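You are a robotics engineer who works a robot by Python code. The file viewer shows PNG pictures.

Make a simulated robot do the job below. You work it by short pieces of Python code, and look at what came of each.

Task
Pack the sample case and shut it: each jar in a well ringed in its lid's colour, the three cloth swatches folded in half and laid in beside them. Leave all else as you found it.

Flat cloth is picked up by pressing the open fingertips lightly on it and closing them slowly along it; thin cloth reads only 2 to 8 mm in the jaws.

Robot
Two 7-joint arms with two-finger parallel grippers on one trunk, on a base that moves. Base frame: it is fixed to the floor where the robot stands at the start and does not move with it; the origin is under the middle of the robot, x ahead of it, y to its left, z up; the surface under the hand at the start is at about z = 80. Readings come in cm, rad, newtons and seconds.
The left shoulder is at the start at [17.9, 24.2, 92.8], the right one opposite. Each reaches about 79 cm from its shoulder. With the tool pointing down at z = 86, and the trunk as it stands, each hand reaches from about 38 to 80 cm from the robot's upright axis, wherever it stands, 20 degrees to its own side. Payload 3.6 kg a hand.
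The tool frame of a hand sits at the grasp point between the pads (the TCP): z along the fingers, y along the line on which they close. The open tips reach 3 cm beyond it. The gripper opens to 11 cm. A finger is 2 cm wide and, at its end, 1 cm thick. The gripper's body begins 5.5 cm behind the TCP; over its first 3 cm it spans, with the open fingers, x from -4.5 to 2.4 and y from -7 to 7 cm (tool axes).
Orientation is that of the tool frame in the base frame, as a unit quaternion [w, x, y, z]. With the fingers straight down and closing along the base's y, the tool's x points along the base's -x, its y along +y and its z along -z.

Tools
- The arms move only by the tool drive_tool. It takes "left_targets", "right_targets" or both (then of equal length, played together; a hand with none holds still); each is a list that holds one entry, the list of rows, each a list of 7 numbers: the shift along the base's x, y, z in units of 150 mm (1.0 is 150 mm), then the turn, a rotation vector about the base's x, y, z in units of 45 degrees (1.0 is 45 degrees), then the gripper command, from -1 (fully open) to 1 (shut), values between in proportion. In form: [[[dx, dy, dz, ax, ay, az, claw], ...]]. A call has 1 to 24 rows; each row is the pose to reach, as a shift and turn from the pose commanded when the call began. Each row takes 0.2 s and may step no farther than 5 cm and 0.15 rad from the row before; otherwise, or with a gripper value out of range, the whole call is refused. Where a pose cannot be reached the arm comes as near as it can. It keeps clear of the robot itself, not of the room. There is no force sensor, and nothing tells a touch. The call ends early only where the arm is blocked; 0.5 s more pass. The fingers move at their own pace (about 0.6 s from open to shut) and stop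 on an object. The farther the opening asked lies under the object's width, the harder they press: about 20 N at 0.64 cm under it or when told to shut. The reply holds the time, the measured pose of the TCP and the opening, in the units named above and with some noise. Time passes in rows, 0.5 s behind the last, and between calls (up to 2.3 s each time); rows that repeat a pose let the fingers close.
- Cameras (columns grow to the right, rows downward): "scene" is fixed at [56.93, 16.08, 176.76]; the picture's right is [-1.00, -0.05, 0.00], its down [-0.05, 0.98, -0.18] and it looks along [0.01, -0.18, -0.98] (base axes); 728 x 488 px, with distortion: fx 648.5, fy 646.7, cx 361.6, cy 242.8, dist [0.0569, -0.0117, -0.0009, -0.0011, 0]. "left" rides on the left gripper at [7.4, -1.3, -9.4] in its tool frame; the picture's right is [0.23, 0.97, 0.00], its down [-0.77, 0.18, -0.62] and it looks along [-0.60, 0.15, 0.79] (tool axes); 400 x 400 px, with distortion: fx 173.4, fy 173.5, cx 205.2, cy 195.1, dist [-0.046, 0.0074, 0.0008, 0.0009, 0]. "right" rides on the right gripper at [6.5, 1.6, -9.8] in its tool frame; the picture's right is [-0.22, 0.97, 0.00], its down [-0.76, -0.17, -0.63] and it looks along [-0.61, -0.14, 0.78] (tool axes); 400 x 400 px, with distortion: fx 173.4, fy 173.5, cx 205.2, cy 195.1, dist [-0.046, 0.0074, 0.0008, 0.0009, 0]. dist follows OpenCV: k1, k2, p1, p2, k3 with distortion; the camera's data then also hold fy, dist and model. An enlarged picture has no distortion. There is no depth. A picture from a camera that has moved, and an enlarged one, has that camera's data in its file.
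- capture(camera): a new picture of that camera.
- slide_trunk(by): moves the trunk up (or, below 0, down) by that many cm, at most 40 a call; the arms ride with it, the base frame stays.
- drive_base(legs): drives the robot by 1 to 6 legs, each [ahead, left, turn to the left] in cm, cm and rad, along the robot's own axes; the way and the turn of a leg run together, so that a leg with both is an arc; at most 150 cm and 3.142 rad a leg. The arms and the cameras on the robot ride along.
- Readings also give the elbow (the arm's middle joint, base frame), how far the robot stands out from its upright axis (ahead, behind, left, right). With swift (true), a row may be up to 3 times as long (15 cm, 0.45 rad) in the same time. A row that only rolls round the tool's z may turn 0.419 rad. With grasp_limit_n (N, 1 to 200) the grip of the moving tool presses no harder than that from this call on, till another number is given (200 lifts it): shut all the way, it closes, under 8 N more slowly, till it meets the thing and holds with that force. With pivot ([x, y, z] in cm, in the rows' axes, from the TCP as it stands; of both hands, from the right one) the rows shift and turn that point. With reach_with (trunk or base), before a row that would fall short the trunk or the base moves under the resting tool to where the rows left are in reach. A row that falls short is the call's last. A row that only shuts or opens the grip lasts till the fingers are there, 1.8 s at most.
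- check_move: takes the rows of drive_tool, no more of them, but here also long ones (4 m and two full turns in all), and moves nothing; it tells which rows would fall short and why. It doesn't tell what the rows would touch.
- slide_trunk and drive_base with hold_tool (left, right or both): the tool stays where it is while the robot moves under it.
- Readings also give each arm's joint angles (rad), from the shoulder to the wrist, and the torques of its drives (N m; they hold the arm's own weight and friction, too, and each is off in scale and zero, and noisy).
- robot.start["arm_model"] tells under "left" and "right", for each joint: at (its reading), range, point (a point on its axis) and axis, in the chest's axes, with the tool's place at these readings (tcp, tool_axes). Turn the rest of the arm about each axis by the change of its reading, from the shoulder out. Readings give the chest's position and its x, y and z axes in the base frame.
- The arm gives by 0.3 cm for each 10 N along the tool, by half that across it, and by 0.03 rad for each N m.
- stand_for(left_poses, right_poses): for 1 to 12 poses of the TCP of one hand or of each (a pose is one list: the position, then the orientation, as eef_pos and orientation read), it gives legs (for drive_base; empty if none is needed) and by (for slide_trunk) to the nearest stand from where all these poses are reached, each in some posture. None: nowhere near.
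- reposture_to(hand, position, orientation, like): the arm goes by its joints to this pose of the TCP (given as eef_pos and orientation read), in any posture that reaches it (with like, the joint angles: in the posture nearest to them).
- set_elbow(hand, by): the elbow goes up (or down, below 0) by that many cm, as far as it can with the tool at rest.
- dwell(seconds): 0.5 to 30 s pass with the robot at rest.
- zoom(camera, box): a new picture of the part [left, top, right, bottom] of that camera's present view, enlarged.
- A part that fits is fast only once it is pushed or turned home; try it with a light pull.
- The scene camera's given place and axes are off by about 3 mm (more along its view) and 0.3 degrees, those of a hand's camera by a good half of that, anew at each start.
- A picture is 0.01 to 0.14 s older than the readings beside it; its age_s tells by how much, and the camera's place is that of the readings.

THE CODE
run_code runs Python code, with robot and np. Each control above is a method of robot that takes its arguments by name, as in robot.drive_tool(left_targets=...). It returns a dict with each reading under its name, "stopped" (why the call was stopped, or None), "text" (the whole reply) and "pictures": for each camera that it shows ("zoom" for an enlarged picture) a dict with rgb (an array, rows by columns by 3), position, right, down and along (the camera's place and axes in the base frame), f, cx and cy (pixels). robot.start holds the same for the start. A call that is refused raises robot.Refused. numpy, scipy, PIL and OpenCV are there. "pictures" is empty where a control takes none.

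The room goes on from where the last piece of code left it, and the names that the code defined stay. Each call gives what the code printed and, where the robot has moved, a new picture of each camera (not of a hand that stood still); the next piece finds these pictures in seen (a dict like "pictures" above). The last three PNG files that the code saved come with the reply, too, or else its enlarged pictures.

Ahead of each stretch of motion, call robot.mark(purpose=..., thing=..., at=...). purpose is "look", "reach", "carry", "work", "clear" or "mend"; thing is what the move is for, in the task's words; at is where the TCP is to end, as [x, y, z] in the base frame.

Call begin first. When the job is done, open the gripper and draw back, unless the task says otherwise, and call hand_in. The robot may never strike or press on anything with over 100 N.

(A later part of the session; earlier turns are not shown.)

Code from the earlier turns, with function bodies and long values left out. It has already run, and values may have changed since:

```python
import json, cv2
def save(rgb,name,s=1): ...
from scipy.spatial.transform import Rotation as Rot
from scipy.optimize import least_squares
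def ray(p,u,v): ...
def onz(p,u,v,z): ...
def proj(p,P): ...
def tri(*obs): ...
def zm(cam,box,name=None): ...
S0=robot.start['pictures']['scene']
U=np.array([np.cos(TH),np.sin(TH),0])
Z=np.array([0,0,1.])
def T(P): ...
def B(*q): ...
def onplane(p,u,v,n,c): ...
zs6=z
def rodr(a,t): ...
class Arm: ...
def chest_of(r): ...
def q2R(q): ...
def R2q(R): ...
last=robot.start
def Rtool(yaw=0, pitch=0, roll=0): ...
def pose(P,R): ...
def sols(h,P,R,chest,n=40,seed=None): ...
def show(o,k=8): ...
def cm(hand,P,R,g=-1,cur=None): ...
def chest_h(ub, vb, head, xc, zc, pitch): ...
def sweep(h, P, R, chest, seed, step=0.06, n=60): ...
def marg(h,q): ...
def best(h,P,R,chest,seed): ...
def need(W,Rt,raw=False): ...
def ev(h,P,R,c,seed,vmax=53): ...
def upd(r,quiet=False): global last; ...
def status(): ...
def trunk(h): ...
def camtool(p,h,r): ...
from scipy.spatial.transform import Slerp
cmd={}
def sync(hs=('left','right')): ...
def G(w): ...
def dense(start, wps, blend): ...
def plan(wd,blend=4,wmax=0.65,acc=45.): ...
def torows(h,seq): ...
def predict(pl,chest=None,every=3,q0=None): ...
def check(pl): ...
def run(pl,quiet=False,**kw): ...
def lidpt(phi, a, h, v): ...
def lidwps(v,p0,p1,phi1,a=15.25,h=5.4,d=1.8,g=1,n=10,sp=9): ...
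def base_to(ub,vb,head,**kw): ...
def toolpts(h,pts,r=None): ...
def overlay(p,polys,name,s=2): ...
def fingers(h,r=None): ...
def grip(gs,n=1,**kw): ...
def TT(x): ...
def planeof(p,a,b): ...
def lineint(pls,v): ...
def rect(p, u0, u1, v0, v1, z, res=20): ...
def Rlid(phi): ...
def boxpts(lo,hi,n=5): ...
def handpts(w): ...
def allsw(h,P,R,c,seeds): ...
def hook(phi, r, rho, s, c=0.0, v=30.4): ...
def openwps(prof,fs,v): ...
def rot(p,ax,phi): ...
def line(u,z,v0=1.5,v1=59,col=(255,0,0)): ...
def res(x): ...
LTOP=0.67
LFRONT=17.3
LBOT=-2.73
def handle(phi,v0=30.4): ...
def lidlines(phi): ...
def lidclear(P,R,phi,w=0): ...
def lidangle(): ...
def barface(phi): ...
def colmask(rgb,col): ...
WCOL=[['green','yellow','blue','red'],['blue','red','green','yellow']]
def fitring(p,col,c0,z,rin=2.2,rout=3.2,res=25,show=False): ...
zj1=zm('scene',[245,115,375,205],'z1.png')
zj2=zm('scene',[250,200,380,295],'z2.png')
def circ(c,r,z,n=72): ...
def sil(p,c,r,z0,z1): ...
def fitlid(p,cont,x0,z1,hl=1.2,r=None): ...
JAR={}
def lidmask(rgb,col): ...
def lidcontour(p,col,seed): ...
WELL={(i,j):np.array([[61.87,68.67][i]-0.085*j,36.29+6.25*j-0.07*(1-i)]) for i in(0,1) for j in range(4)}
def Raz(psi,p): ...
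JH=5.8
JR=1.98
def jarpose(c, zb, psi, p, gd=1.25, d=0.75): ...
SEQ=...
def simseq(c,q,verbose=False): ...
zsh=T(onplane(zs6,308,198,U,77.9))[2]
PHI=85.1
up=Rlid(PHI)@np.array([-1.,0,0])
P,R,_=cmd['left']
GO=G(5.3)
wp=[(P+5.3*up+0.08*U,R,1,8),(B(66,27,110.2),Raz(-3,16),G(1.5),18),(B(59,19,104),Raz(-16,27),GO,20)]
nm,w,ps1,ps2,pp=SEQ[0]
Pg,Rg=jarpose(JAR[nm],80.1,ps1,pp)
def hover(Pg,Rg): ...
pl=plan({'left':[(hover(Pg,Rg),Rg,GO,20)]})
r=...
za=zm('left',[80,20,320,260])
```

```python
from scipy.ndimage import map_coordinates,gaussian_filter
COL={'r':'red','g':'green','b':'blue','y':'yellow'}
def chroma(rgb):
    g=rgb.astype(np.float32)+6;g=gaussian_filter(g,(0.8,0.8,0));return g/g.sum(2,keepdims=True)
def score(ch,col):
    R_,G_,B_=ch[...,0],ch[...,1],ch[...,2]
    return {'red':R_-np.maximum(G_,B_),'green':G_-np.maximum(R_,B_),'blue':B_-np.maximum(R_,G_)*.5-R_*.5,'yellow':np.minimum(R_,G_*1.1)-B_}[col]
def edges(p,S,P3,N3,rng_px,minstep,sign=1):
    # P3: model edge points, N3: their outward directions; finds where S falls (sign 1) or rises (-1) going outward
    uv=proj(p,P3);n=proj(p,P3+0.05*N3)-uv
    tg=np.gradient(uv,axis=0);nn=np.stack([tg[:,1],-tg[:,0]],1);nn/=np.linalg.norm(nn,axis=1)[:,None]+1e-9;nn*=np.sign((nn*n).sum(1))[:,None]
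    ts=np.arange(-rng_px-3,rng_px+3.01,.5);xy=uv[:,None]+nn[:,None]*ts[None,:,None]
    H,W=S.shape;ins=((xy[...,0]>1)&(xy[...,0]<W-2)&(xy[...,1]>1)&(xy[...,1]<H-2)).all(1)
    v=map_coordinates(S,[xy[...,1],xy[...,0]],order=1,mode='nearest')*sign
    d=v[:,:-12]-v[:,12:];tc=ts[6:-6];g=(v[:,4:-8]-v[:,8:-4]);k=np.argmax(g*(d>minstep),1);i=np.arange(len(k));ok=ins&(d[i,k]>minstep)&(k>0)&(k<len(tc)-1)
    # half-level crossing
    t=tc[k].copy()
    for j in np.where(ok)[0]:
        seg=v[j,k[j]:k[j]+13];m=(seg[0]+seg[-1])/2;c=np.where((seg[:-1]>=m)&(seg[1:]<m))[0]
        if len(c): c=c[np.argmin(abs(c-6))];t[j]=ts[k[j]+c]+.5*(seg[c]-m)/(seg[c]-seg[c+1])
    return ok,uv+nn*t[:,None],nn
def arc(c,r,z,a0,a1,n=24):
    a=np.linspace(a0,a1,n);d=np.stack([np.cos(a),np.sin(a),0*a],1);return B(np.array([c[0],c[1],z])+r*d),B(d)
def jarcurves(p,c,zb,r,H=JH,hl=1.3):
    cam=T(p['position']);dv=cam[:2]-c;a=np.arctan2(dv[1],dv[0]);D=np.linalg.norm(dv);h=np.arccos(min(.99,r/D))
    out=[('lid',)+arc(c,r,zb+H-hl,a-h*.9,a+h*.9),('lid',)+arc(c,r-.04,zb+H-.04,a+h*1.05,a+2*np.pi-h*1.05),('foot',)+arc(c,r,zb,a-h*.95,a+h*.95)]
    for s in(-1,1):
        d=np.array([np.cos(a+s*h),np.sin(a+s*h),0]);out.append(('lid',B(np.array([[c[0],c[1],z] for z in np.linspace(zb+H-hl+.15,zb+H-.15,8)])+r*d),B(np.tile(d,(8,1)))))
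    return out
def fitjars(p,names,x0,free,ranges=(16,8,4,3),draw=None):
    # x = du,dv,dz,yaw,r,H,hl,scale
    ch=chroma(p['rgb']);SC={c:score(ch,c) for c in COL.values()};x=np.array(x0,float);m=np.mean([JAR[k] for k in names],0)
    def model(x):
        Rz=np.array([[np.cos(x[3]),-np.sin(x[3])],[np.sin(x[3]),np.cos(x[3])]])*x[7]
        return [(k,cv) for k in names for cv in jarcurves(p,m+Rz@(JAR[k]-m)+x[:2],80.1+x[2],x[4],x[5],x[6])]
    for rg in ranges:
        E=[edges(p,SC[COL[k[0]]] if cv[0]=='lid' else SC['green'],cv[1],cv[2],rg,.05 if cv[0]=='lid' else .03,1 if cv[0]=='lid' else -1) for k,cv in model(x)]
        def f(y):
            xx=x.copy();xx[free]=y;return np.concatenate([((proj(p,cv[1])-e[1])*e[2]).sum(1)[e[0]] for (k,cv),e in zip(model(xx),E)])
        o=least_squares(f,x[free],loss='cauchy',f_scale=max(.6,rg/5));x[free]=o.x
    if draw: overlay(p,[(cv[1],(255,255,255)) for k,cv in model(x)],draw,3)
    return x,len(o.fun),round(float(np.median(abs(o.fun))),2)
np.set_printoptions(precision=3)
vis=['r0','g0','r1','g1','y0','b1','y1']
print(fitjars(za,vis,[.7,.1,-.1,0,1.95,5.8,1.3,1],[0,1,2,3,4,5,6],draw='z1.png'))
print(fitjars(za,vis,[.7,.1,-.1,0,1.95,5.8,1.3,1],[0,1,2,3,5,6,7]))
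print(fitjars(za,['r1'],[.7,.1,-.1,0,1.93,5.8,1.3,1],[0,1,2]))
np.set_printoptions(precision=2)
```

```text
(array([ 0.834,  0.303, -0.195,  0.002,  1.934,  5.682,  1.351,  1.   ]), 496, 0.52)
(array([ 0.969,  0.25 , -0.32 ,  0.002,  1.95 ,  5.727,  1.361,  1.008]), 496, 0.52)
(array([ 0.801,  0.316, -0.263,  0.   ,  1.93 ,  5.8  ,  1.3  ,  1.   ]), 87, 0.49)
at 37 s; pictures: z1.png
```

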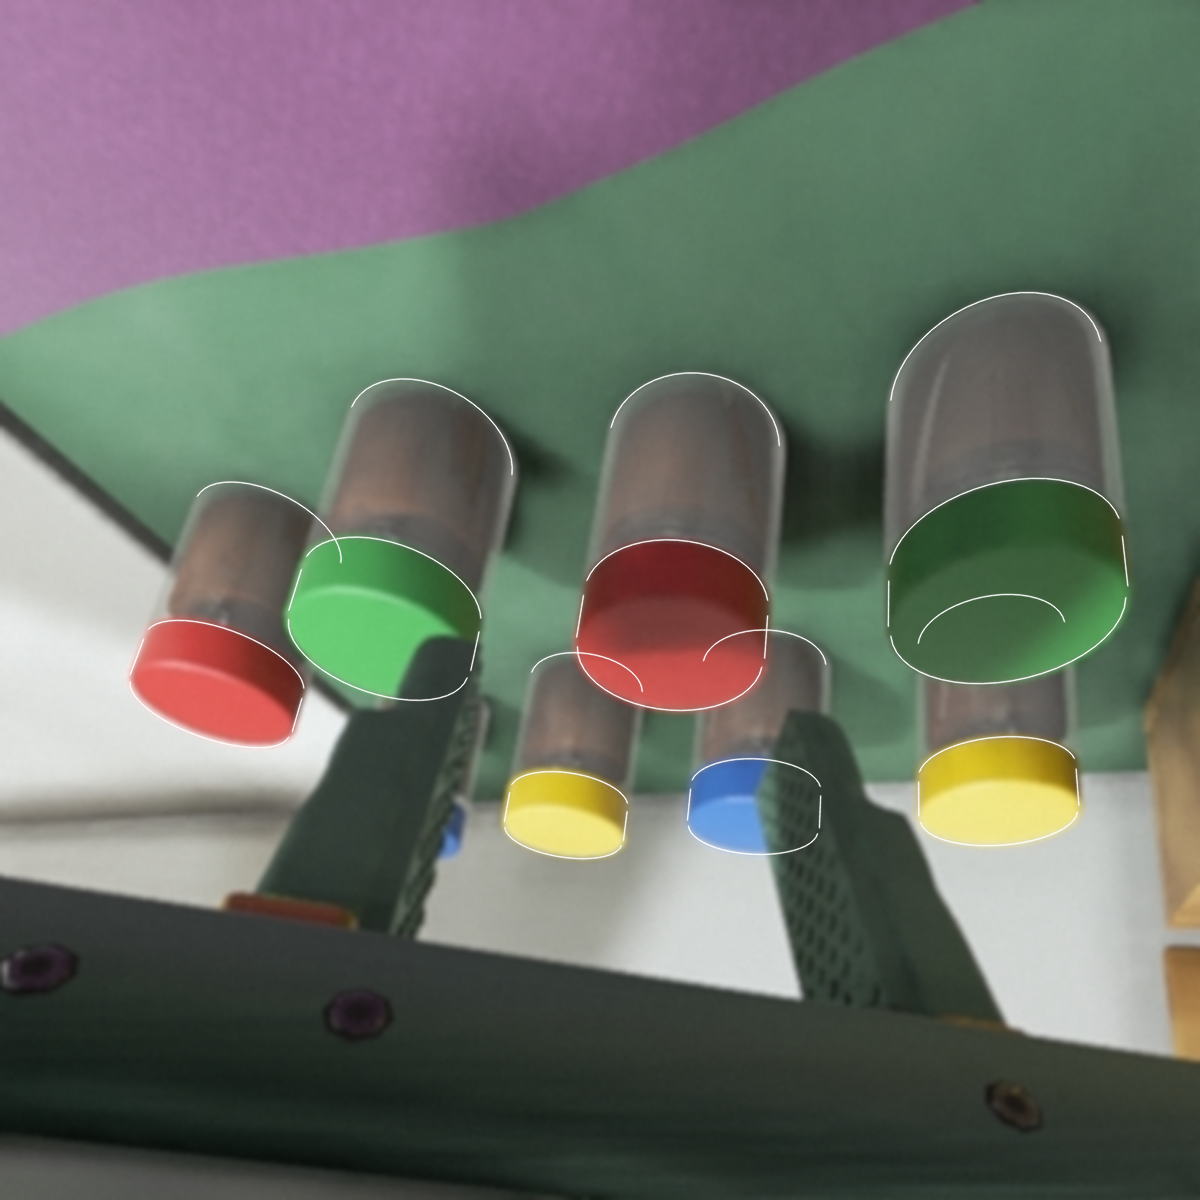

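```python
JR=1.95;JH=5.7
def surf(lo,hi,step=.7):
    g=[np.linspace(a,b,max(2,int(np.ceil((b-a)/step))+1)) for a,b in zip(lo,hi)];P=np.stack(np.meshgrid(*g,indexing='ij'),-1).reshape(-1,3)
    return P[((P==lo)|(P==hi)).any(1)]
def cyl(r,z0,z1,n=20): return np.array([[r*np.cos(a),r*np.sin(a),z] for a in np.linspace(0,2*np.pi,n,endpoint=False) for z in np.arange(z0,z1+.01,1.)])
def camcube(h):
    c=np.array([7.7,-1.6 if h=='left' else 2.2,-9.6]);al=np.array([-.6,.145 if h=='left' else -.14,.787]);ri=np.array([.23 if h=='left' else -.22,.973,0]);dn=np.cross(al,ri)
    return c+surf((-1.5,-1.5,-3),(1.5,1.5,.2),1.)@np.array([ri,dn,al])
BODY=np.vstack([surf((-2.4,-5.3,-10),(2.4,5.3,-5.2),1.),surf((-4.5,-1.7,-11.8),(-2,1.7,-7.0),1.),cyl(3.4,-14,-10),cyl(4.6,-22,-14)])
CAMP={h:camcube(h) for h in('left','right')}
def handcloud(h,w):
    f=np.vstack([surf((-1,w/2,.2),(1,w/2+1,3),.5),surf((-1.05,w/2,-3.6),(1.05,w/2+1.8,.2),.7),surf((-1.4,w/2-.3,-5.2),(1.4,w/2+2,-3.6),1.)])
    return dict(fin=np.vstack([f,f*[1,-1,1]]),body=BODY,cam=CAMP[h])
def dbox(P,lo,hi):
    d=np.maximum(np.array(lo)-P,P-np.array(hi));return np.where((d<0).all(1),d.max(1),np.linalg.norm(np.maximum(d,0),axis=1))
CASE=dict(front=((56.85,1.3,80),(57.7,59,84.7)),rside=((57.7,1.3,80),(74,2.1,87.4)),lside=((57.7,58.1,80),(74,59,87.4)),back=((73.2,1.3,80),(74,59,87.4)),
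  div=((57.7,32,80),(73.2,32.8,84.7)),plate=((57.7,32.8,80),(73.2,58.1,83.4)),floor=((57.7,2,80),(73.2,32,80.9)),wall=((78.5,-100,0),(90,100,250)),lwall=((-50,61.7,0),(90,70,250)),table=((28.8,-100,60),(78.5,60,80.05)),shelf=((54,-100,107),(78.5,-26.3,115)))
JARS={k:(v+[.5,.2],80.0) for k,v in JAR.items()}
def clearance(W,skip=()):
    Pt=T(W);o={k:dbox(Pt,*b).min() for k,b in CASE.items() if k not in skip}
    L=(W-lidpt(PHI,0,0,0))@Rlid(PHI);o['lid']=min(dbox(L,(-LFRONT,1.3,0),(0,59,LTOP)).min(),dbox(L,(-LFRONT,1.3,LBOT),(-LFRONT+.8,59,LTOP)).min())
    for k,(c,zb) in JARS.items():
        if k in skip: continue
        dr=np.hypot(*(Pt[:,:2]-c).T)-JR;dz=Pt[:,2]-zb-JH;o[k]=np.where((dr<0)&(dz<0),np.maximum(dr,dz),np.hypot(np.maximum(dr,0),np.maximum(dz,0))).min()
    return o
def pathclear(pl,held=None,skip=(),wmin=0,thr=1.6):
    res={}
    for h,seq in pl.items():
        prev=tuple(cmd[h]);
        for i,s in enumerate(seq):
            sl=Slerp([0,1],Rot.from_matrix([prev[1],s[1]]))
            for t in (.33,.67,1):
                P=prev[0]+(s[0]-prev[0])*t;R=sl(t).as_matrix();w=max(wmin,(1-(prev[2]+(s[2]-prev[2])*t))*5.5)
                parts=handcloud(h,w)
                if held is not None: parts['jar']=held
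                for k,pts in parts.items():
                    for ob,d in clearance(P+pts@R.T,skip).items():
                        key=(h[0]+'.'+k,ob)
                        if d<res.get(key,(99,0))[0]: res[key]=(d,i)
            prev=s
    print('near:',', '.join(f'{a}-{b} {d:.1f}@{i}' for (a,b),(d,i) in sorted(res.items(),key=lambda x:x[1][0]) if d<thr));return res
OFFJ=np.array([.83,.30,-.2])
Pg,Rg=jarpose(JAR[nm]+OFFJ[:2],80.1+OFFJ[2],ps1,pp);Pg=Pg+Rg[:,1]*0.1
JARS={k:(v+OFFJ[:2],79.9) for k,v in JAR.items()}
pl=plan({'left':[(Pg,Rg,GO,8)]});pathclear(pl)
r=run(pl,quiet=True)
r=grip({'left':1},grasp_limit_n=10);status();print(T(np.array(last['left_eef_pos'])-Pg))
zb_=zm('left',[80,20,320,260]);np.set_printoptions(precision=3)
print(fitjars(zb_,['r0','g0','g1','y0','y1'],[*OFFJ,0,1.94,5.68,1.35,1],[0,1,2,3]))
print(fitjars(zb_,['r1'],[*OFFJ,0,1.94,5.68,1.35,1],[0,1,2],draw='z1.png'));np.set_printoptions(precision=2)
```

```text
near: l.fin-g1 -0.1@3, l.fin-r1 0.5@2, l.fin-g0 0.5@2
left tcp [61.04 -8.97 86.43] z [ 0.46 -0.26 -0.85] x [-0.73  0.43 -0.53] w 3.94 elb [ 46.44  22.24 113.19] q [ 1.34  0.5  -1.79  1.65  0.97 -1.11  1.5 ]
right tcp [ 40.52 -40.31  96.23] z [-0.01  0.01 -1.  ] x [-0.98  0.21  0.01] w 10.99 elb [ 20.09 -60.   120.8 ] q [ 1.56  1.03 -1.71  2.08 -2.24  1.67 -2.57]
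t 39.8 base [ 6.83 -7.12] head -12.1 chest [ 10.54  -7.46 123.56] pitch 6.2 trunk [-35.0, 41.4] out [56.0, 31.0, 43.0, 56.0]
[-0.06 -0.05  0.17]
(array([ 0.838,  0.306, -0.169,  0.002,  1.94 ,  5.68 ,  1.35 ,  1.   ]), 271, 0.75)
(array([ 0.743,  0.286, -0.118,  0.   ,  1.94 ,  5.68 ,  1.35 ,  1.   ]), 83, 0.37)
at 40 s; pictures: scene, left, z1.png
```

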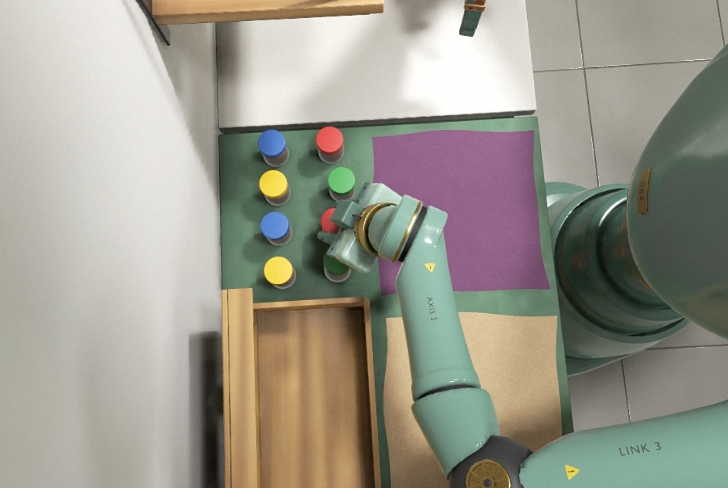

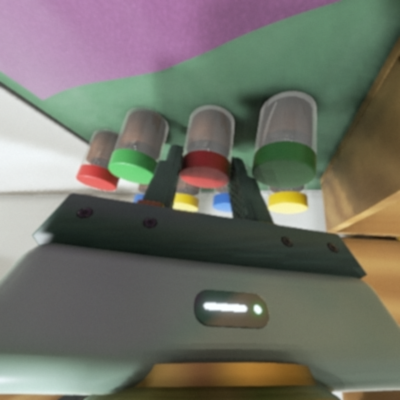

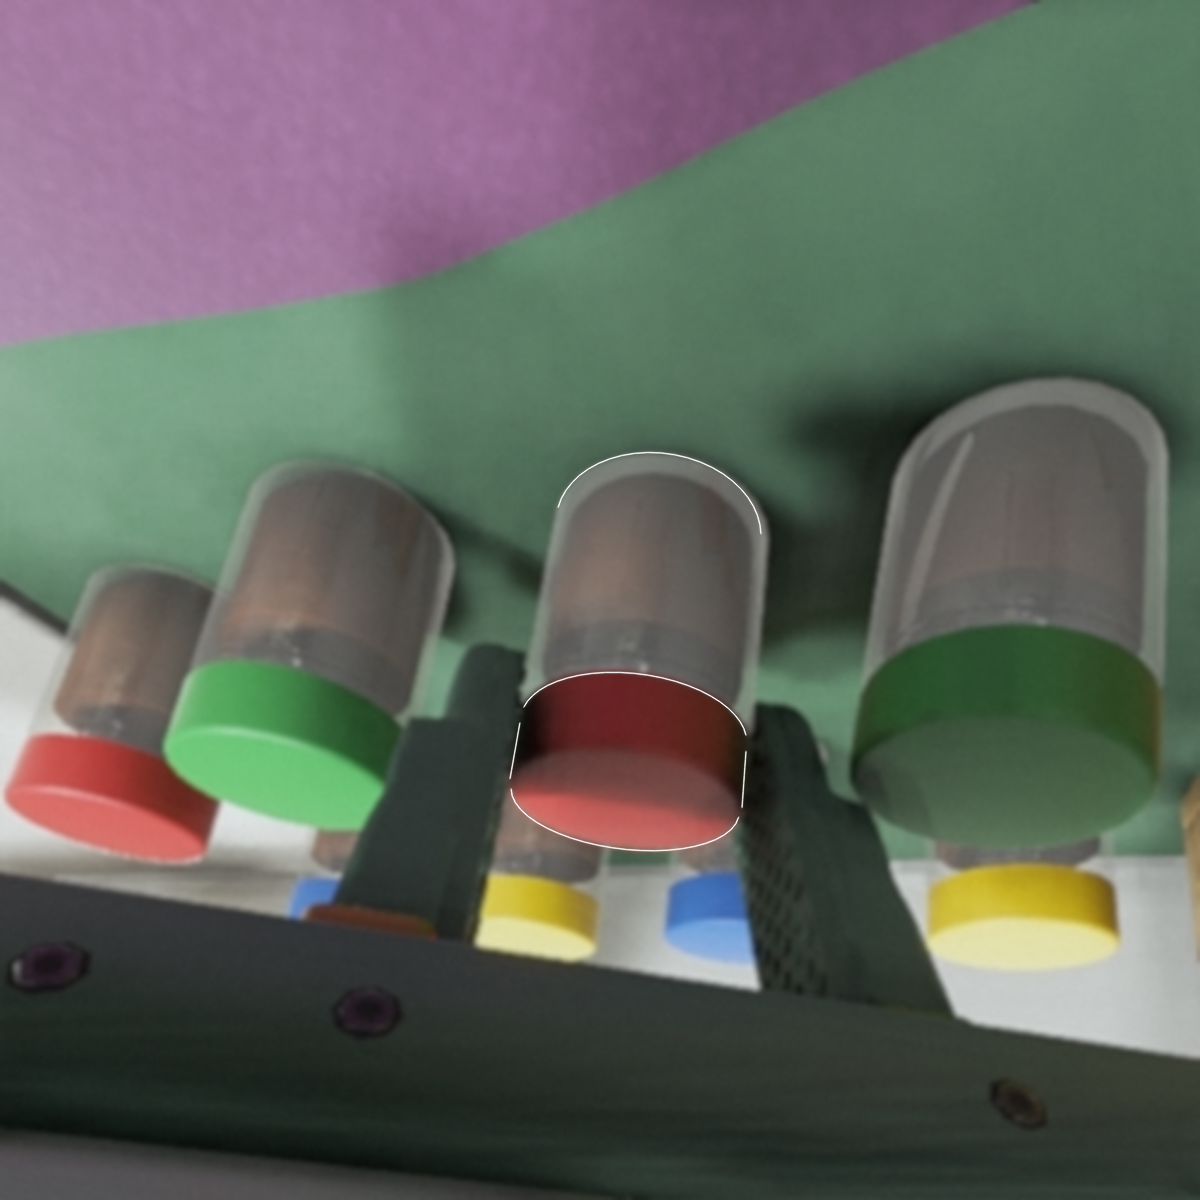

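```python
def tcpnow(h='left'): return np.array(last[h+'_eef_pos'],float),q2R(last[h+'_orientation'])
def holdinfo(c,zb):
    P,R=tcpnow();return dict(b=(B(c[0],c[1],zb)-P)@R,ax=Z@R)
HOLD=holdinfo(JAR['r1']+[.78,.26],80.1-.15);print(HOLD)
def heldcloud(H):
    a=H['ax'];e1=np.cross(a,[0,1,0]);e1/=np.linalg.norm(e1);e2=np.cross(a,e1);c=cyl(2.0,0,5.7,16);return H['b']+c@np.array([e1,e2,a])
def held_pose(u,v,zb,psi,p):
    R=Raz(psi,p);return B(u,v,zb)-R@HOLD['b'],R
OFFW=np.array([.3,.2,-.1])
def wellpos(w): return WELL[w]+OFFW[:2]
def carry_wps(c0,zb0,w,ps1,ps2,pp,hov=1.1):
    cw=wellpos(w);zp=83.4+OFFW[2];d=np.array([np.cos(np.radians(ps2)),np.sin(np.radians(ps2))])
    wp=[(*held_pose(c0[0]-.3,c0[1]+.15,zb0+7.2,ps1,pp),1,18),(*held_pose(min(c0[0]-2,63),max(c0[1]+7,-1),90.3,ps1*.6,pp),1,24)]
    if w[0]==1:
        a=cw-9*np.array([np.cos(np.radians(ps2*.7)),np.sin(np.radians(ps2*.7))]);wp+=[(*held_pose(a[0],a[1]-3,87.2,ps2*.85,pp),1,24),(*held_pose(*(cw-3*d),zp+hov+.6,ps2,pp),1,14)]
    else: wp+=[(*held_pose(cw[0]-2.2,cw[1]-5,89.3,ps2*.9,pp),1,24),(*held_pose(cw[0]-.3,cw[1]-.4,88.0,ps2,pp),1,14)]
    return wp+[(*held_pose(*cw,zp+hov,ps2,pp),1,10)]
wp=carry_wps(JAR[nm]+OFFJ[:2],79.95,w,ps1,ps2,pp)
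pl=plan({'left':wp},blend=[2,6,5,1.5]);predict(pl);res=pathclear(pl,held=heldcloud(HOLD),skip=(nm,),wmin=4.0,thr=2.2);check(pl)
```

```text
{'b': array([ 2.41, -0.13,  6.13]), 'ax': array([-0.53,  0.01, -0.85])}
left 18 rows; elbow vmax 44.9, min margin 0.36, max err 0.01 end q [ 1.44  1.3  -1.81  1.41  1.24 -0.95  1.49] elb [ 34.    42.21 120.09]
near: l.jar-table -0.0@0, l.fin-g1 0.2@0, l.jar-plate 1.0@17, l.fin-g0 1.2@0, l.jar-g1 1.8@3
check: every row is in reach
at 40 s; pictures: scene
```

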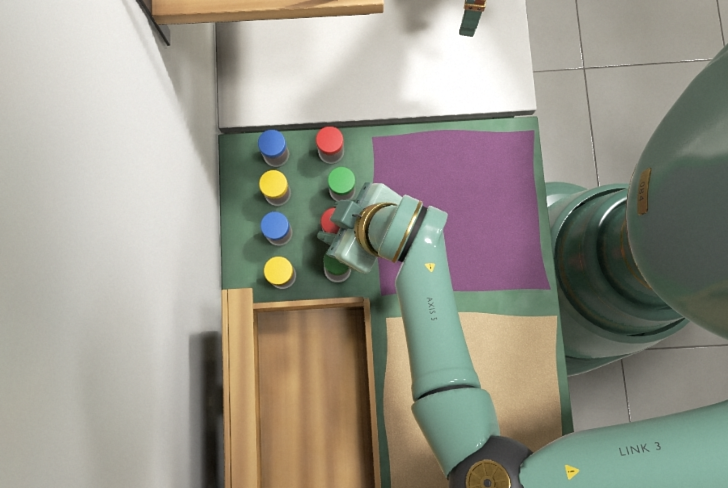

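```python
robot.mark(purpose='carry',thing='jar with a red lid, to a well ringed in red',at=held_pose(*wellpos(w),80.9,ps2,pp)[0].tolist())
r=run(pl);JARS.pop(nm,None)
def fitwells(p,ws,x0,free,ranges=(14,7,4,3),draw=None,block=None,extra=[]):
    # x = du,dv,dz,yaw,rout,rin,scale
    ch=chroma(p['rgb']);SC={c:score(ch,c) for c in COL.values()};x=np.array(x0,float);m=np.mean([WELL[k] for k in ws],0)
    def model(x):
        Rz=np.array([[np.cos(x[3]),-np.sin(x[3])],[np.sin(x[3]),np.cos(x[3])]])*x[6];o=[]
        for k in ws:
            c=m+Rz@(WELL[k]-m)+x[:2];o.append((k,1)+arc(c,x[4],83.4+x[2],0,2*np.pi,48));P_,N_=arc(c,x[5],83.4+x[2],0,2*np.pi,48);o.append((k,0,P_,-N_))
        return o
    for rg in ranges:
        E=[]
        for k,t,P_,N_ in model(x):
            if (((P_-p['position'])@p['along'])<1).any(): E.append((np.zeros(48,bool),np.zeros((48,2)),np.zeros((48,2))));continue
            e=list(edges(p,SC[WCOL[k[0]][k[1]]],P_,N_,rg,.05,1))
            if block is not None:
                uv=proj(p,P_);ii=np.clip(np.round(uv).astype(int),0,np.array(block.shape[::-1])-1);e[0]=e[0]&~block[ii[:,1],ii[:,0]]
            E.append(e)
        def f(y):
            xx=x.copy();xx[free]=y;return np.concatenate([((proj(p,cv[2])-e[1])*e[2]).sum(1)[e[0]] for cv,e in zip(model(xx),E)])
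        o=least_squares(f,x[free],loss='cauchy',f_scale=max(.6,rg/5));x[free]=o.x
    if draw: overlay(p,[(cv[2],(255,255,255)) for cv,e in zip(model(x),E) if e[0].any()]+extra,draw,3)
    return x,len(o.fun),round(float(np.median(abs(o.fun))),2)
def blockmask(p,jars):
    m=np.zeros(p['rgb'].shape[:2],np.uint8);P,R=tcpnow();w_=last['left_gripper_width']
    hulls=[np.vstack([circ(c,2.1,zb),circ(c,2.1,zb+JH)]) for c,zb in jars]+[P+boxpts((-1.1,s*w_/2,-5),(1.1,s*(w_/2+1.8),3),2)@R.T for s in(1,-1)]+[P+boxpts((-2.4,-5.3,-7),(2.4,5.3,-5.0),2)@R.T]
    for H_ in hulls:
        if (((H_-p['position'])@p['along'])>0.3).all(): cv2.fillConvexPoly(m,cv2.convexHull(np.round(np.clip(proj(p,H_),-3e3,3e3)).astype(np.int32)),1)
    return cv2.dilate(m,np.ones((7,7)))>0
def heldnow():
    P,R=tcpnow();return T(P+R@HOLD['b'])
zc_=zm('left',[80,20,320,260]);hb=heldnow();print('jar bottom',hb,'axis',T(tcpnow()[1]@HOLD['ax']))
np.set_printoptions(precision=3)
bm=blockmask(zc_,[(hb[:2],hb[2])]);jx=[(cv[1],(0,255,255)) for cv in jarcurves(zc_,hb[:2],hb[2],1.94,5.68,1.35)]
print(fitwells(zc_,list(WELL),[*OFFW,0,2.83,2.17,1],[0,1,2,3],ranges=(22,12,6,3),block=bm,draw='z1.png',extra=jx))
np.set_printoptions(precision=2)
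```

```text
left tcp [67.81 42.2  90.89] z [ 0.45  0.29 -0.85] x [-0.72 -0.45 -0.53] w 3.94 elb [ 34.03  42.3  120.3 ] q [ 1.46  1.3  -1.84  1.42  1.23 -0.95  1.5 ]
right tcp [ 40.59 -40.31  96.23] z [-0.01  0.01 -1.  ] x [-0.98  0.21  0.01] w 10.99 elb [ 20.09 -60.   120.8 ] q [ 1.56  1.03 -1.71  2.08 -2.24  1.67 -2.57]
t 44.0 base [ 6.83 -7.12] head -12.1 chest [ 10.6   -7.43 123.55] pitch 6.2 trunk [-35.0, 41.4] out [54.0, 31.0, 64.0, 56.0]
left off cmd [ 0.02 -0.01  0.01] [0.007, -0.001, -0.001]
jar bottom [68.91 42.77 84.42] axis [-0.01 -0.    1.  ]
(array([ 0.008,  0.294, -0.005,  0.005,  2.83 ,  2.17 ,  1.   ]), 470, 0.51)
at 44 s; pictures: scene, left, z1.png
```

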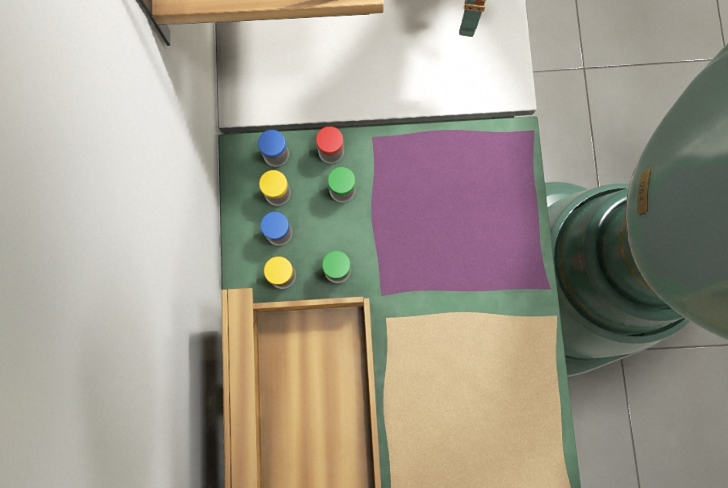

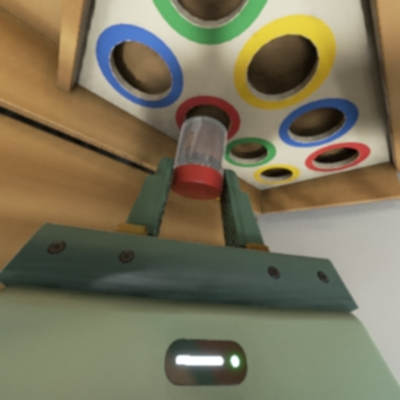

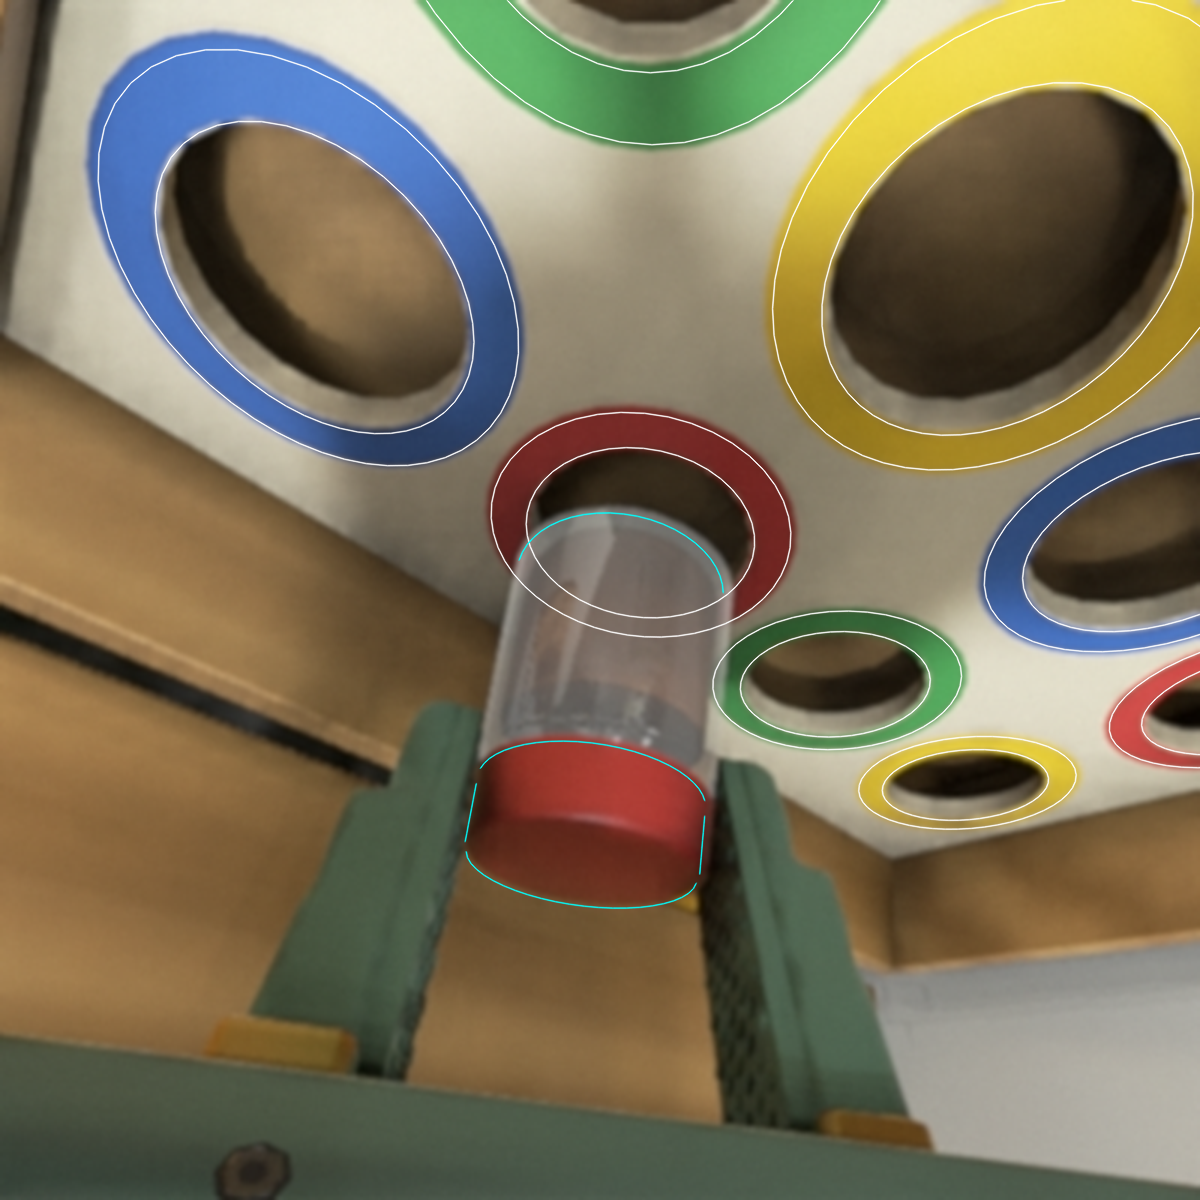

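```python
np.set_printoptions(precision=3)
x1,n1,e1=fitwells(zc_,list(WELL),[0,.29,0,.005,2.86,2.15,1],[0,1,2,3,4,5],ranges=(6,4,3),block=bm,draw='z1.png',extra=jx);print(x1,n1,e1)
def wellfrom(x,ws,w):
    m=np.mean([WELL[k] for k in ws],0);Rz=np.array([[np.cos(x[3]),-np.sin(x[3])],[np.sin(x[3]),np.cos(x[3])]])*x[6];return np.r_[m+Rz@(WELL[w]-m)+x[:2],83.4+x[2]]
print('multi',wellfrom(x1,list(WELL),w))
for k in [(1,0),(1,1),(0,1),(1,2),(0,2)]:
    x2,n2,e2=fitwells(zc_,[k],[*(wellfrom(x1,list(WELL),k)[:2]-WELL[k]),x1[2],0,x1[4],x1[5],1],[0,1],ranges=(4,3),block=bm);print(k,wellfrom(x2,[k],k)-wellfrom(x1,list(WELL),k),n2,e2)
def fitheld(p,col,hb,ranges=(6,4,3),r=1.94):
    # lid outline of the held jar: shift across the line of sight only
    S=score(chroma(p['rgb']),col);d=B(hb+[0,0,5])-p['position'];d/=np.linalg.norm(d);e1=np.cross(d,Z);e1/=np.linalg.norm(e1);e2=np.cross(e1,d);x=np.zeros(2)
    def model(x): c=hb+T(x[0]*e1+x[1]*e2);return [cv for cv in jarcurves(p,c[:2],c[2],r,5.68,1.35) if cv[0]=='lid']
    for rg in ranges:
        E=[edges(p,S,cv[1],cv[2],rg,.04,1) for cv in model(x)]
        o=least_squares(lambda y:np.concatenate([((proj(p,cv[1])-e[1])*e[2]).sum(1)[e[0]] for cv,e in zip(model(y),E)]),x,loss='cauchy',f_scale=.8);x=o.x
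    return T(x[0]*e1+x[1]*e2),len(o.fun),round(float(np.median(abs(o.fun))),2)
print('held shift',fitheld(zc_,'red',hb),hb)
np.set_printoptions(precision=2)
zd_=zm('left',[165,85,245,165]);overlay(zd_,jx+[(circ(wellfrom(x1,list(WELL),w)[:2],x1[5],83.4+x1[2]),(255,255,255))],'z2.png',2)
```

```text
[-0.015  0.258  0.027  0.004  2.885  2.138  1.   ] 496 0.4
multi [68.582 42.811 83.427]
(1, 0) [-0.038 -0.014  0.   ] 93 0.29
(1, 1) [-0.012  0.009  0.   ] 55 0.43
(0, 1) [ 0.018 -0.012  0.   ] 72 0.21
(1, 2) [0.002 0.006 0.   ] 86 0.32
(0, 2) [0.018 0.033 0.   ] 55 0.27
held shift (array([-0.045,  0.014, -0.066]), 62, 0.23) [68.912 42.769 84.417]
at 44 s; pictures: z1.png, z2.png
```

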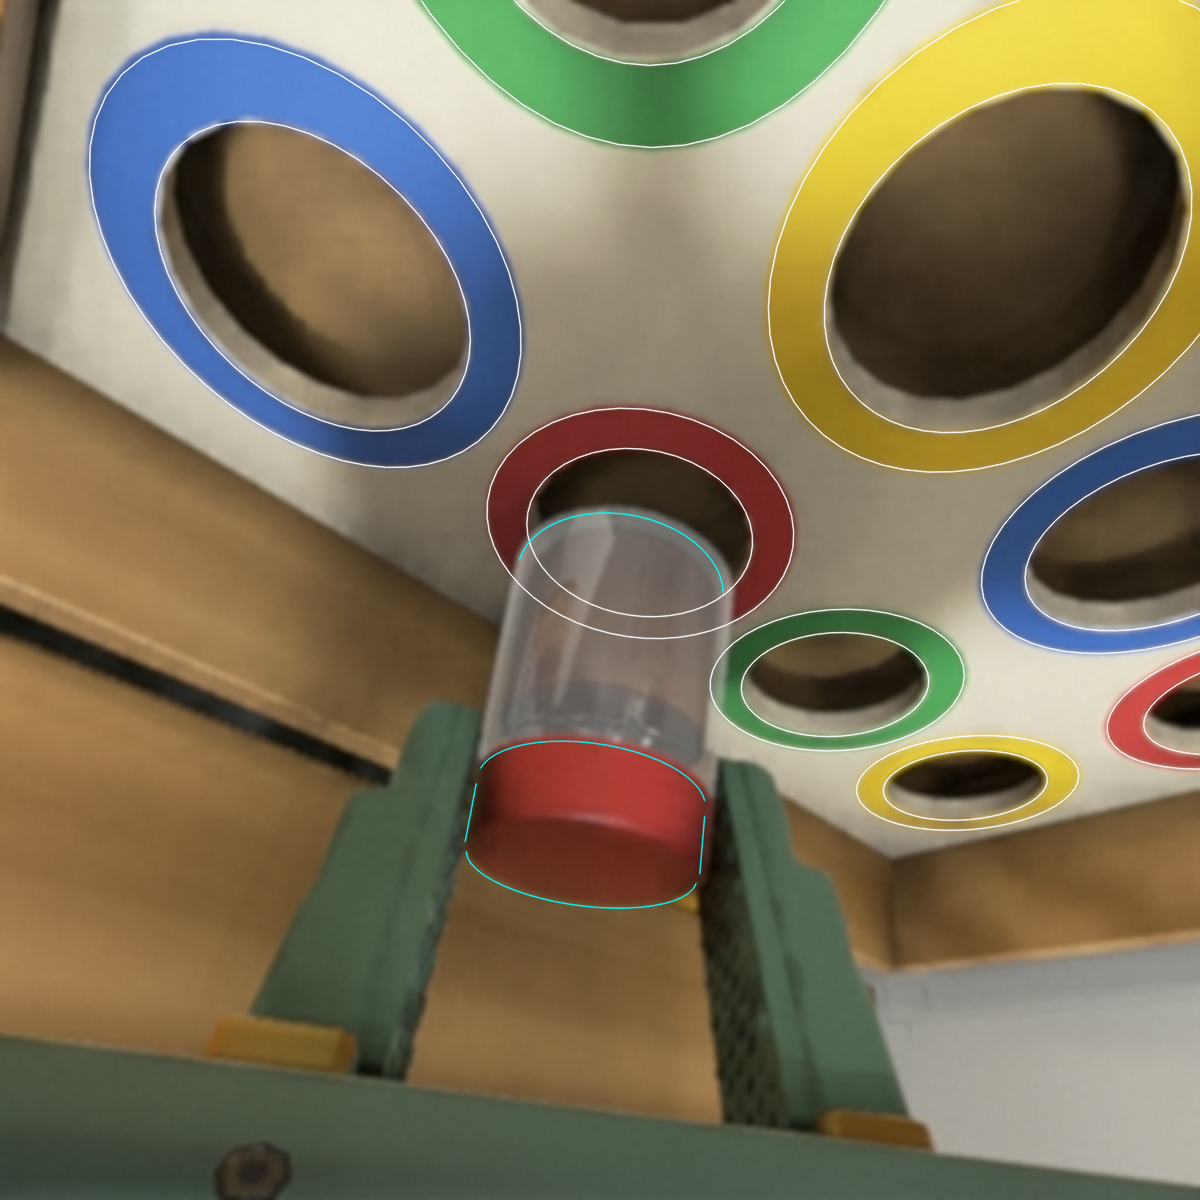

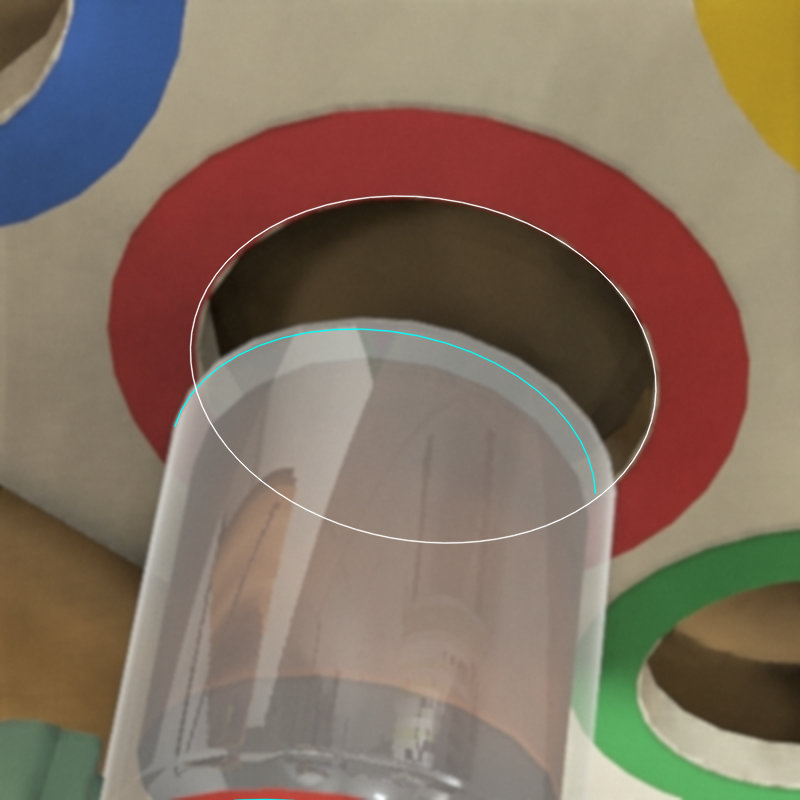

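```python
def gedges(p,P3,N3,rg,minstep=9):
    # outermost strong colour step along the normal
    im=gaussian_filter(p['rgb'].astype(np.float32),(.7,.7,0))
    uv=proj(p,P3);n=proj(p,P3+0.05*N3)-uv;tg=np.gradient(uv,axis=0);nn=np.stack([tg[:,1],-tg[:,0]],1);nn/=np.linalg.norm(nn,axis=1)[:,None]+1e-9;nn*=np.sign((nn*n).sum(1))[:,None]
    ts=np.arange(-rg-1.5,rg+1.51,.25);xy=uv[:,None]+nn[:,None]*ts[None,:,None];H,W=im.shape[:2]
    ins=((xy[...,0]>1)&(xy[...,0]<W-2)&(xy[...,1]>1)&(xy[...,1]<H-2)).all(1)
    v=np.stack([map_coordinates(im[...,c],[xy[...,1],xy[...,0]],order=1,mode='nearest') for c in range(3)],-1)
    g=np.linalg.norm(v[:,12:]-v[:,:-12],axis=2);tc=ts[6:-6];k=np.argmax(g,1);ok=ins&(g.max(1)>minstep)&(k>0)&(k<len(tc)-1)
    return ok,uv+nn*tc[k][:,None],nn
def glasscurves(p,c,zb,r,top=3.0):
    cam=T(p['position']);dv=cam[:2]-c;a=np.arctan2(dv[1],dv[0]);h=np.arccos(min(.99,r/np.linalg.norm(dv)))
    out=[arc(c,r,zb,a-h*.97,a+h*.97,36)]
    for s in(-1,1):
        d=np.array([np.cos(a+s*h),np.sin(a+s*h),0]);out.append((B(np.array([[c[0],c[1],z] for z in np.linspace(zb+.1,zb+top,20)])+r*d),B(np.tile(d,(20,1)))))
    return out
def fitglass(p,hb,r0=2.0,freer=True,ranges=(7,4,3),draw=None,vertical=False):
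    d=B(hb)-p['position'];d/=np.linalg.norm(d);e1=np.cross(d,Z);e1/=np.linalg.norm(e1);e2=Z if vertical else np.cross(e1,d);x=np.array([0,0,r0] if freer else [0,0.])
    def model(x): c=hb+T(x[0]*e1+x[1]*e2);return glasscurves(p,c[:2],c[2],x[2] if freer else r0)
    for rg in ranges:
        E=[gedges(p,*cv,rg) for cv in model(x)]
        o=least_squares(lambda y:np.concatenate([((proj(p,cv[0])-e[1])*e[2]).sum(1)[e[0]] for cv,e in zip(model(y),E)]),x,loss='cauchy',f_scale=.7);x=o.x
    if draw: overlay(p,[(cv[0],(0,255,255)) for cv in model(x)],draw,2)
    return T(x[0]*e1+x[1]*e2),(x[2] if freer else r0),len(o.fun),round(float(np.median(abs(o.fun))),2)
np.set_printoptions(precision=3)
print('now zoom',fitglass(zd_,hb,ranges=(10,6,3),draw='z1.png'));print('now wide',fitglass(zc_,hb))
print('at grasp',fitglass(zb_,np.r_[JAR['r1']+[.78,.26],79.95]))
for k in('r1','g1','g0'): print('hover',k,fitglass(za,np.r_[JAR[k]+[.834,.303],79.9]))
for k in('g1','g0'): print('grasp',k,fitglass(zb_,np.r_[JAR[k]+[.838,.306],79.93]))
for k,p in(('b0',zj1),('r0',zj1),('b1',zj2),('y1',zj2)):
    cam=T(p['position']);dv=cam[:2]-JAR[k];a=np.arctan2(dv[1],dv[0]);x=np.r_[JAR[k],1.97]
    for rg in(6,3):
        e=gedges(p,*arc(x[:2],x[2],80.1,a-1.45,a+1.45,40),rg);x=least_squares(lambda y:((proj(p,arc(y[:2],y[2],80.1,a-1.45,a+1.45,40)[0])-e[1])*e[2]).sum(1)[e[0]],x,loss='cauchy').x
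    print('scene',k,x[:2]-JAR[k],x[2])
np.set_printoptions(precision=2)
```

```text
now zoom (array([-0.059,  0.055, -0.017]), np.float64(2.0333713920000953), 73, 0.3)
now wide (array([-0.048,  0.045, -0.014]), np.float64(2.0645943542443295), 73, 0.23)
at grasp (array([0.07 , 0.033, 0.058]), np.float64(2.0445715979349393), 75, 0.22)
hover r1 (array([0.06 , 0.015, 0.046]), np.float64(2.0405999242425525), 75, 0.25)
hover g1 (array([0.06 , 0.009, 0.052]), np.float64(2.040717327437788), 76, 0.24)
hover g0 (array([0.153, 0.08 , 0.06 ]), np.float64(1.9082875345709513), 59, 0.25)
grasp g1 (array([ 0.14 , -0.105,  0.128]), np.float64(2.049961409463949), 66, 0.66)
grasp g0 (array([0.169, 0.112, 0.045]), np.float64(1.892157751753621), 62, 0.26)
scene b0 [ 0.05 -0.11] 2.005694163761805
scene r0 [ 0.013 -0.101] 2.0015797658010848
scene b1 [ 0.043 -0.033] 2.001655619655525
scene y1 [ 0.037 -0.043] 2.001431210977325
at 44 s; pictures: z1.png
```

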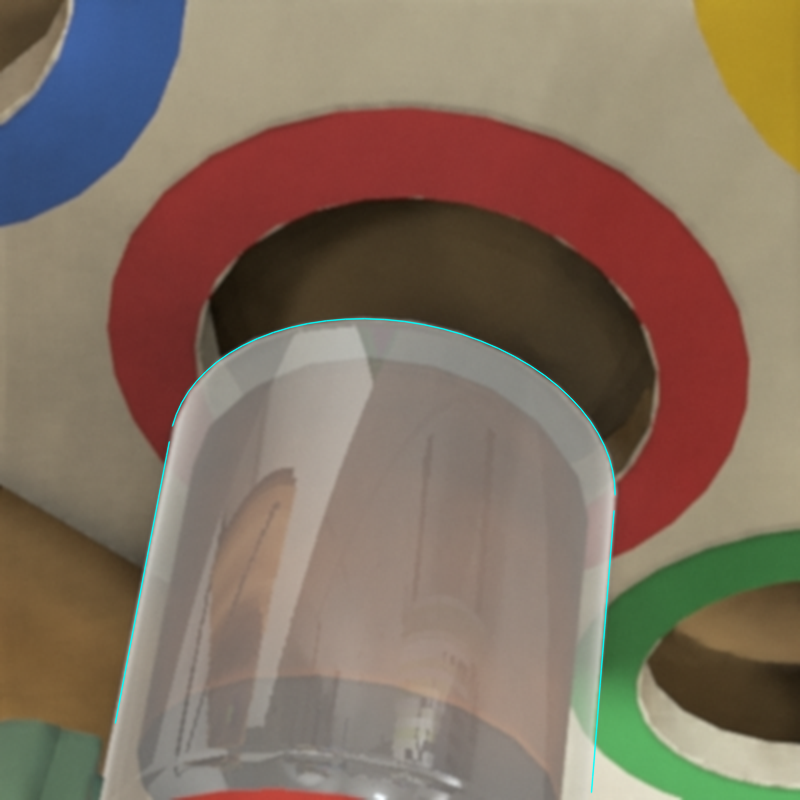

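```python
def boxaround(P,half,cam='left'):
    p=robot.capture(camera=cam)['pictures'][cam];u,v=proj(p,P)[0];return [max(0,u-half),max(0,v-half),min(400,u+half),min(400,v+half)]
def align(w,col,draw=True,fwd=0.06):
    global OFFW
    hb=heldnow();p=zm('left',[80,20,320,260])
    bm=blockmask(p,[(hb[:2],hb[2])]+[JARS[k] for k in JARS if JARS[k][0][1]>30])
    x,n,e=fitwells(p,list(WELL),[*OFFW,.004,2.885,2.138,1],[0,1,2,3],ranges=(20,10,5,3),block=bm);cw=wellfrom(x,list(WELL),w)
    q=zm('left',boxaround(B(hb),40));bq=blockmask(q,[(hb[:2],hb[2])]+[JARS[k] for k in JARS if JARS[k][0][1]>30])
    x2,n2,e2=fitwells(q,[w],[*(cw[:2]-WELL[w]),x[2],0,2.885,2.138,1],[0,1],ranges=(10,5,3),block=bq);cw2=wellfrom(x2,[w],w)
    s,rr,n3,e3=fitglass(q,hb,ranges=(12,6,3));jb=hb+s
    d=T(B(jb)-q['position'])[:2];d/=np.linalg.norm(d);tgt=(cw[:2]+cw2[:2])/2 if n2>25 and np.linalg.norm(cw2-cw)<.15 else cw[:2]
    corr=tgt+fwd*d-jb[:2];OFFW=np.r_[tgt-WELL[w],x[2]]
    print('well',np.round(cw,3).tolist(),n,e,'own ring',np.round(cw2-cw,3).tolist(),n2,'| jar',np.round(jb,3).tolist(),'shift',np.round(s,2).tolist(),'r %.3f'%rr,n3,e3,'| corr',np.round(corr,3).tolist(),'gap %.2f'%(jb[2]-cw[2]))
    if draw: overlay(q,[(cv[0],(0,255,255)) for cv in glasscurves(q,jb[:2],jb[2],rr)]+[(circ(tgt,rad,cw[2]),(255,255,255)) for rad in(2.138,2.885)],'z1.png',2)
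    ok=n>150 and e<.8 and n3>45 and e3<.7 and abs(rr-2.03)<.06
    return corr,jb[2]-cw[2],ok,s
Pc,Rc,_=cmd['left']
r=run(plan({'left':[(Pc+B(-.23,.02,-.6),Rc,1,3)]}))
corr,gap,ok,s=align(w,'red')
```

```text
left tcp [67.5  42.24 90.22] z [ 0.45  0.28 -0.85] x [-0.72 -0.45 -0.53] w 3.94 elb [ 34.01  42.19 120.08] q [ 1.44  1.3  -1.84  1.41  1.22 -0.93  1.51]
right tcp [ 40.58 -40.31  96.22] z [-0.01  0.01 -1.  ] x [-0.98  0.21  0.01] w 10.99 elb [ 20.09 -60.   120.8 ] q [ 1.56  1.03 -1.71  2.08 -2.24  1.67 -2.57]
t 44.6 base [ 6.83 -7.12] head -12.1 chest [ 10.6   -7.43 123.55] pitch 6.2 trunk [-35.0, 41.4] out [53.0, 31.0, 64.0, 56.0]
left off cmd [-0.06  0.01 -0.06] [0.005, -0.002, -0.001]
well [68.569, 42.822, 83.423] 479 0.4 own ring [-0.049, 0.0, 0.0] 43 | jar [68.535, 42.857, 83.717] shift [-0.07, 0.06, -0.03] r 2.029 76 0.48 | corr [0.057, 0.002] gap 0.29
at 45 s; pictures: scene, left, z1.png
```

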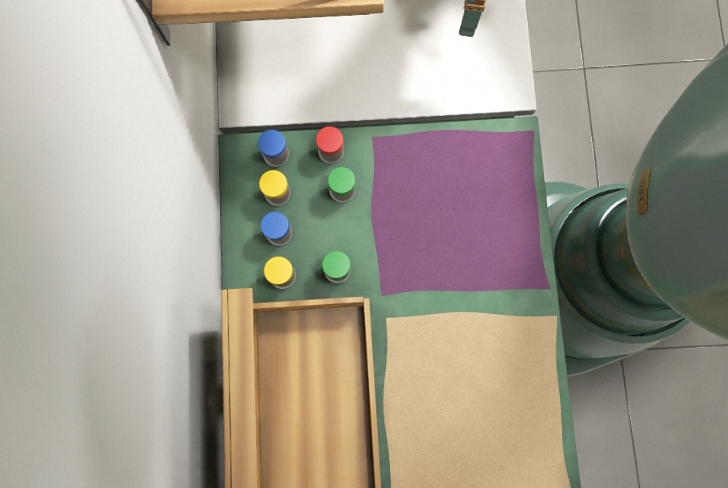

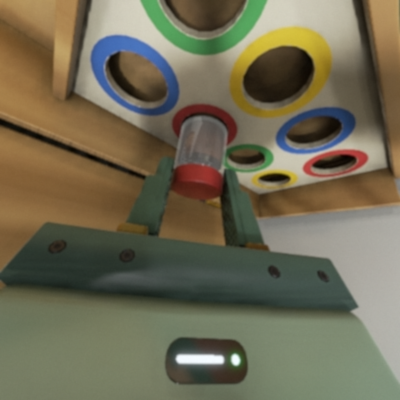

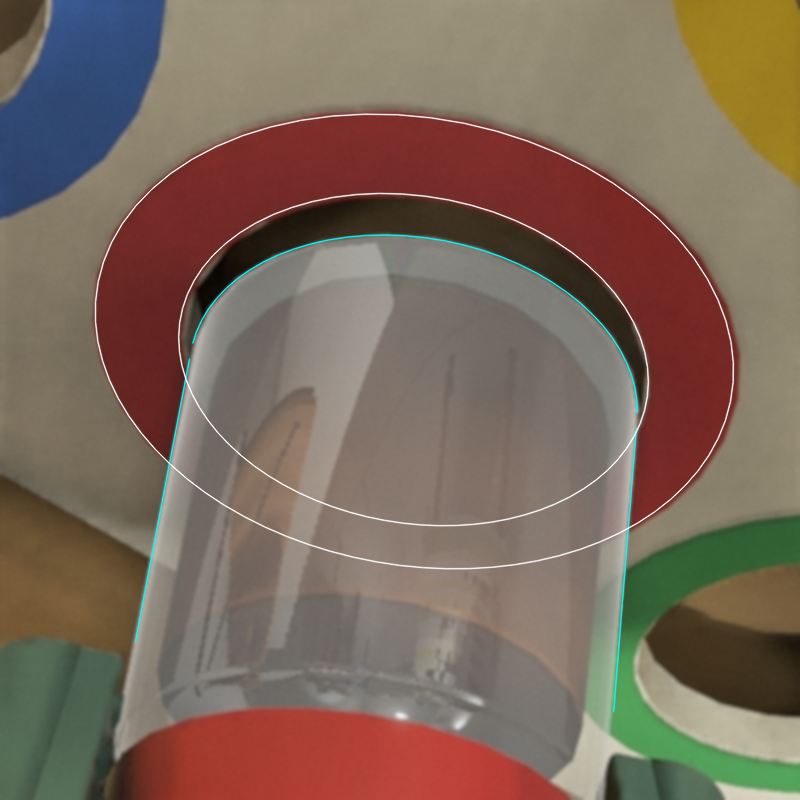

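```python
def slipcheck(col):
    hb=heldnow();p=zm('left',[80,20,320,260]);s,n,e=fitheld(p,col,hb,ranges=(14,7,3));off=T(tcpnow()[0]-cmd['left'][0])
    print('bottom',hb,'lid shift',s,n,e,'off cmd',off);return s,off
s0,_=slipcheck('red')
Pc,Rc,_=cmd['left']
r=run(plan({'left':[(Pc+B(.04,0,-1.1),Rc,1,3)]}),quiet=True)
s1,off=slipcheck('red')
if np.linalg.norm(s1-s0)<.15 and off[2]<.2:
    Pc,Rc,_=cmd['left'];dz=80.85-heldnow()[2]
    r=run(plan({'left':[(Pc+[0,0,dz],Rc,1,4)]}),quiet=True);s2,off=slipcheck('red')
q=zm('left',[120,60,290,230],'z1.png')
```

```text
bottom [68.61 42.8  83.75] lid shift [-0.06  0.02 -0.09] 58 0.33 off cmd [-0.06  0.01 -0.06]
bottom [68.7  42.8  82.73] lid shift [-0.07  0.02 -0.1 ] 60 0.41 off cmd [-0.    0.01  0.03]
bottom [68.7  42.84 81.11] lid shift [-0.08  0.05 -0.07] 59 0.31 off cmd [-0.04  0.05  0.29]
at 46 s; pictures: scene, left, z1.png
```

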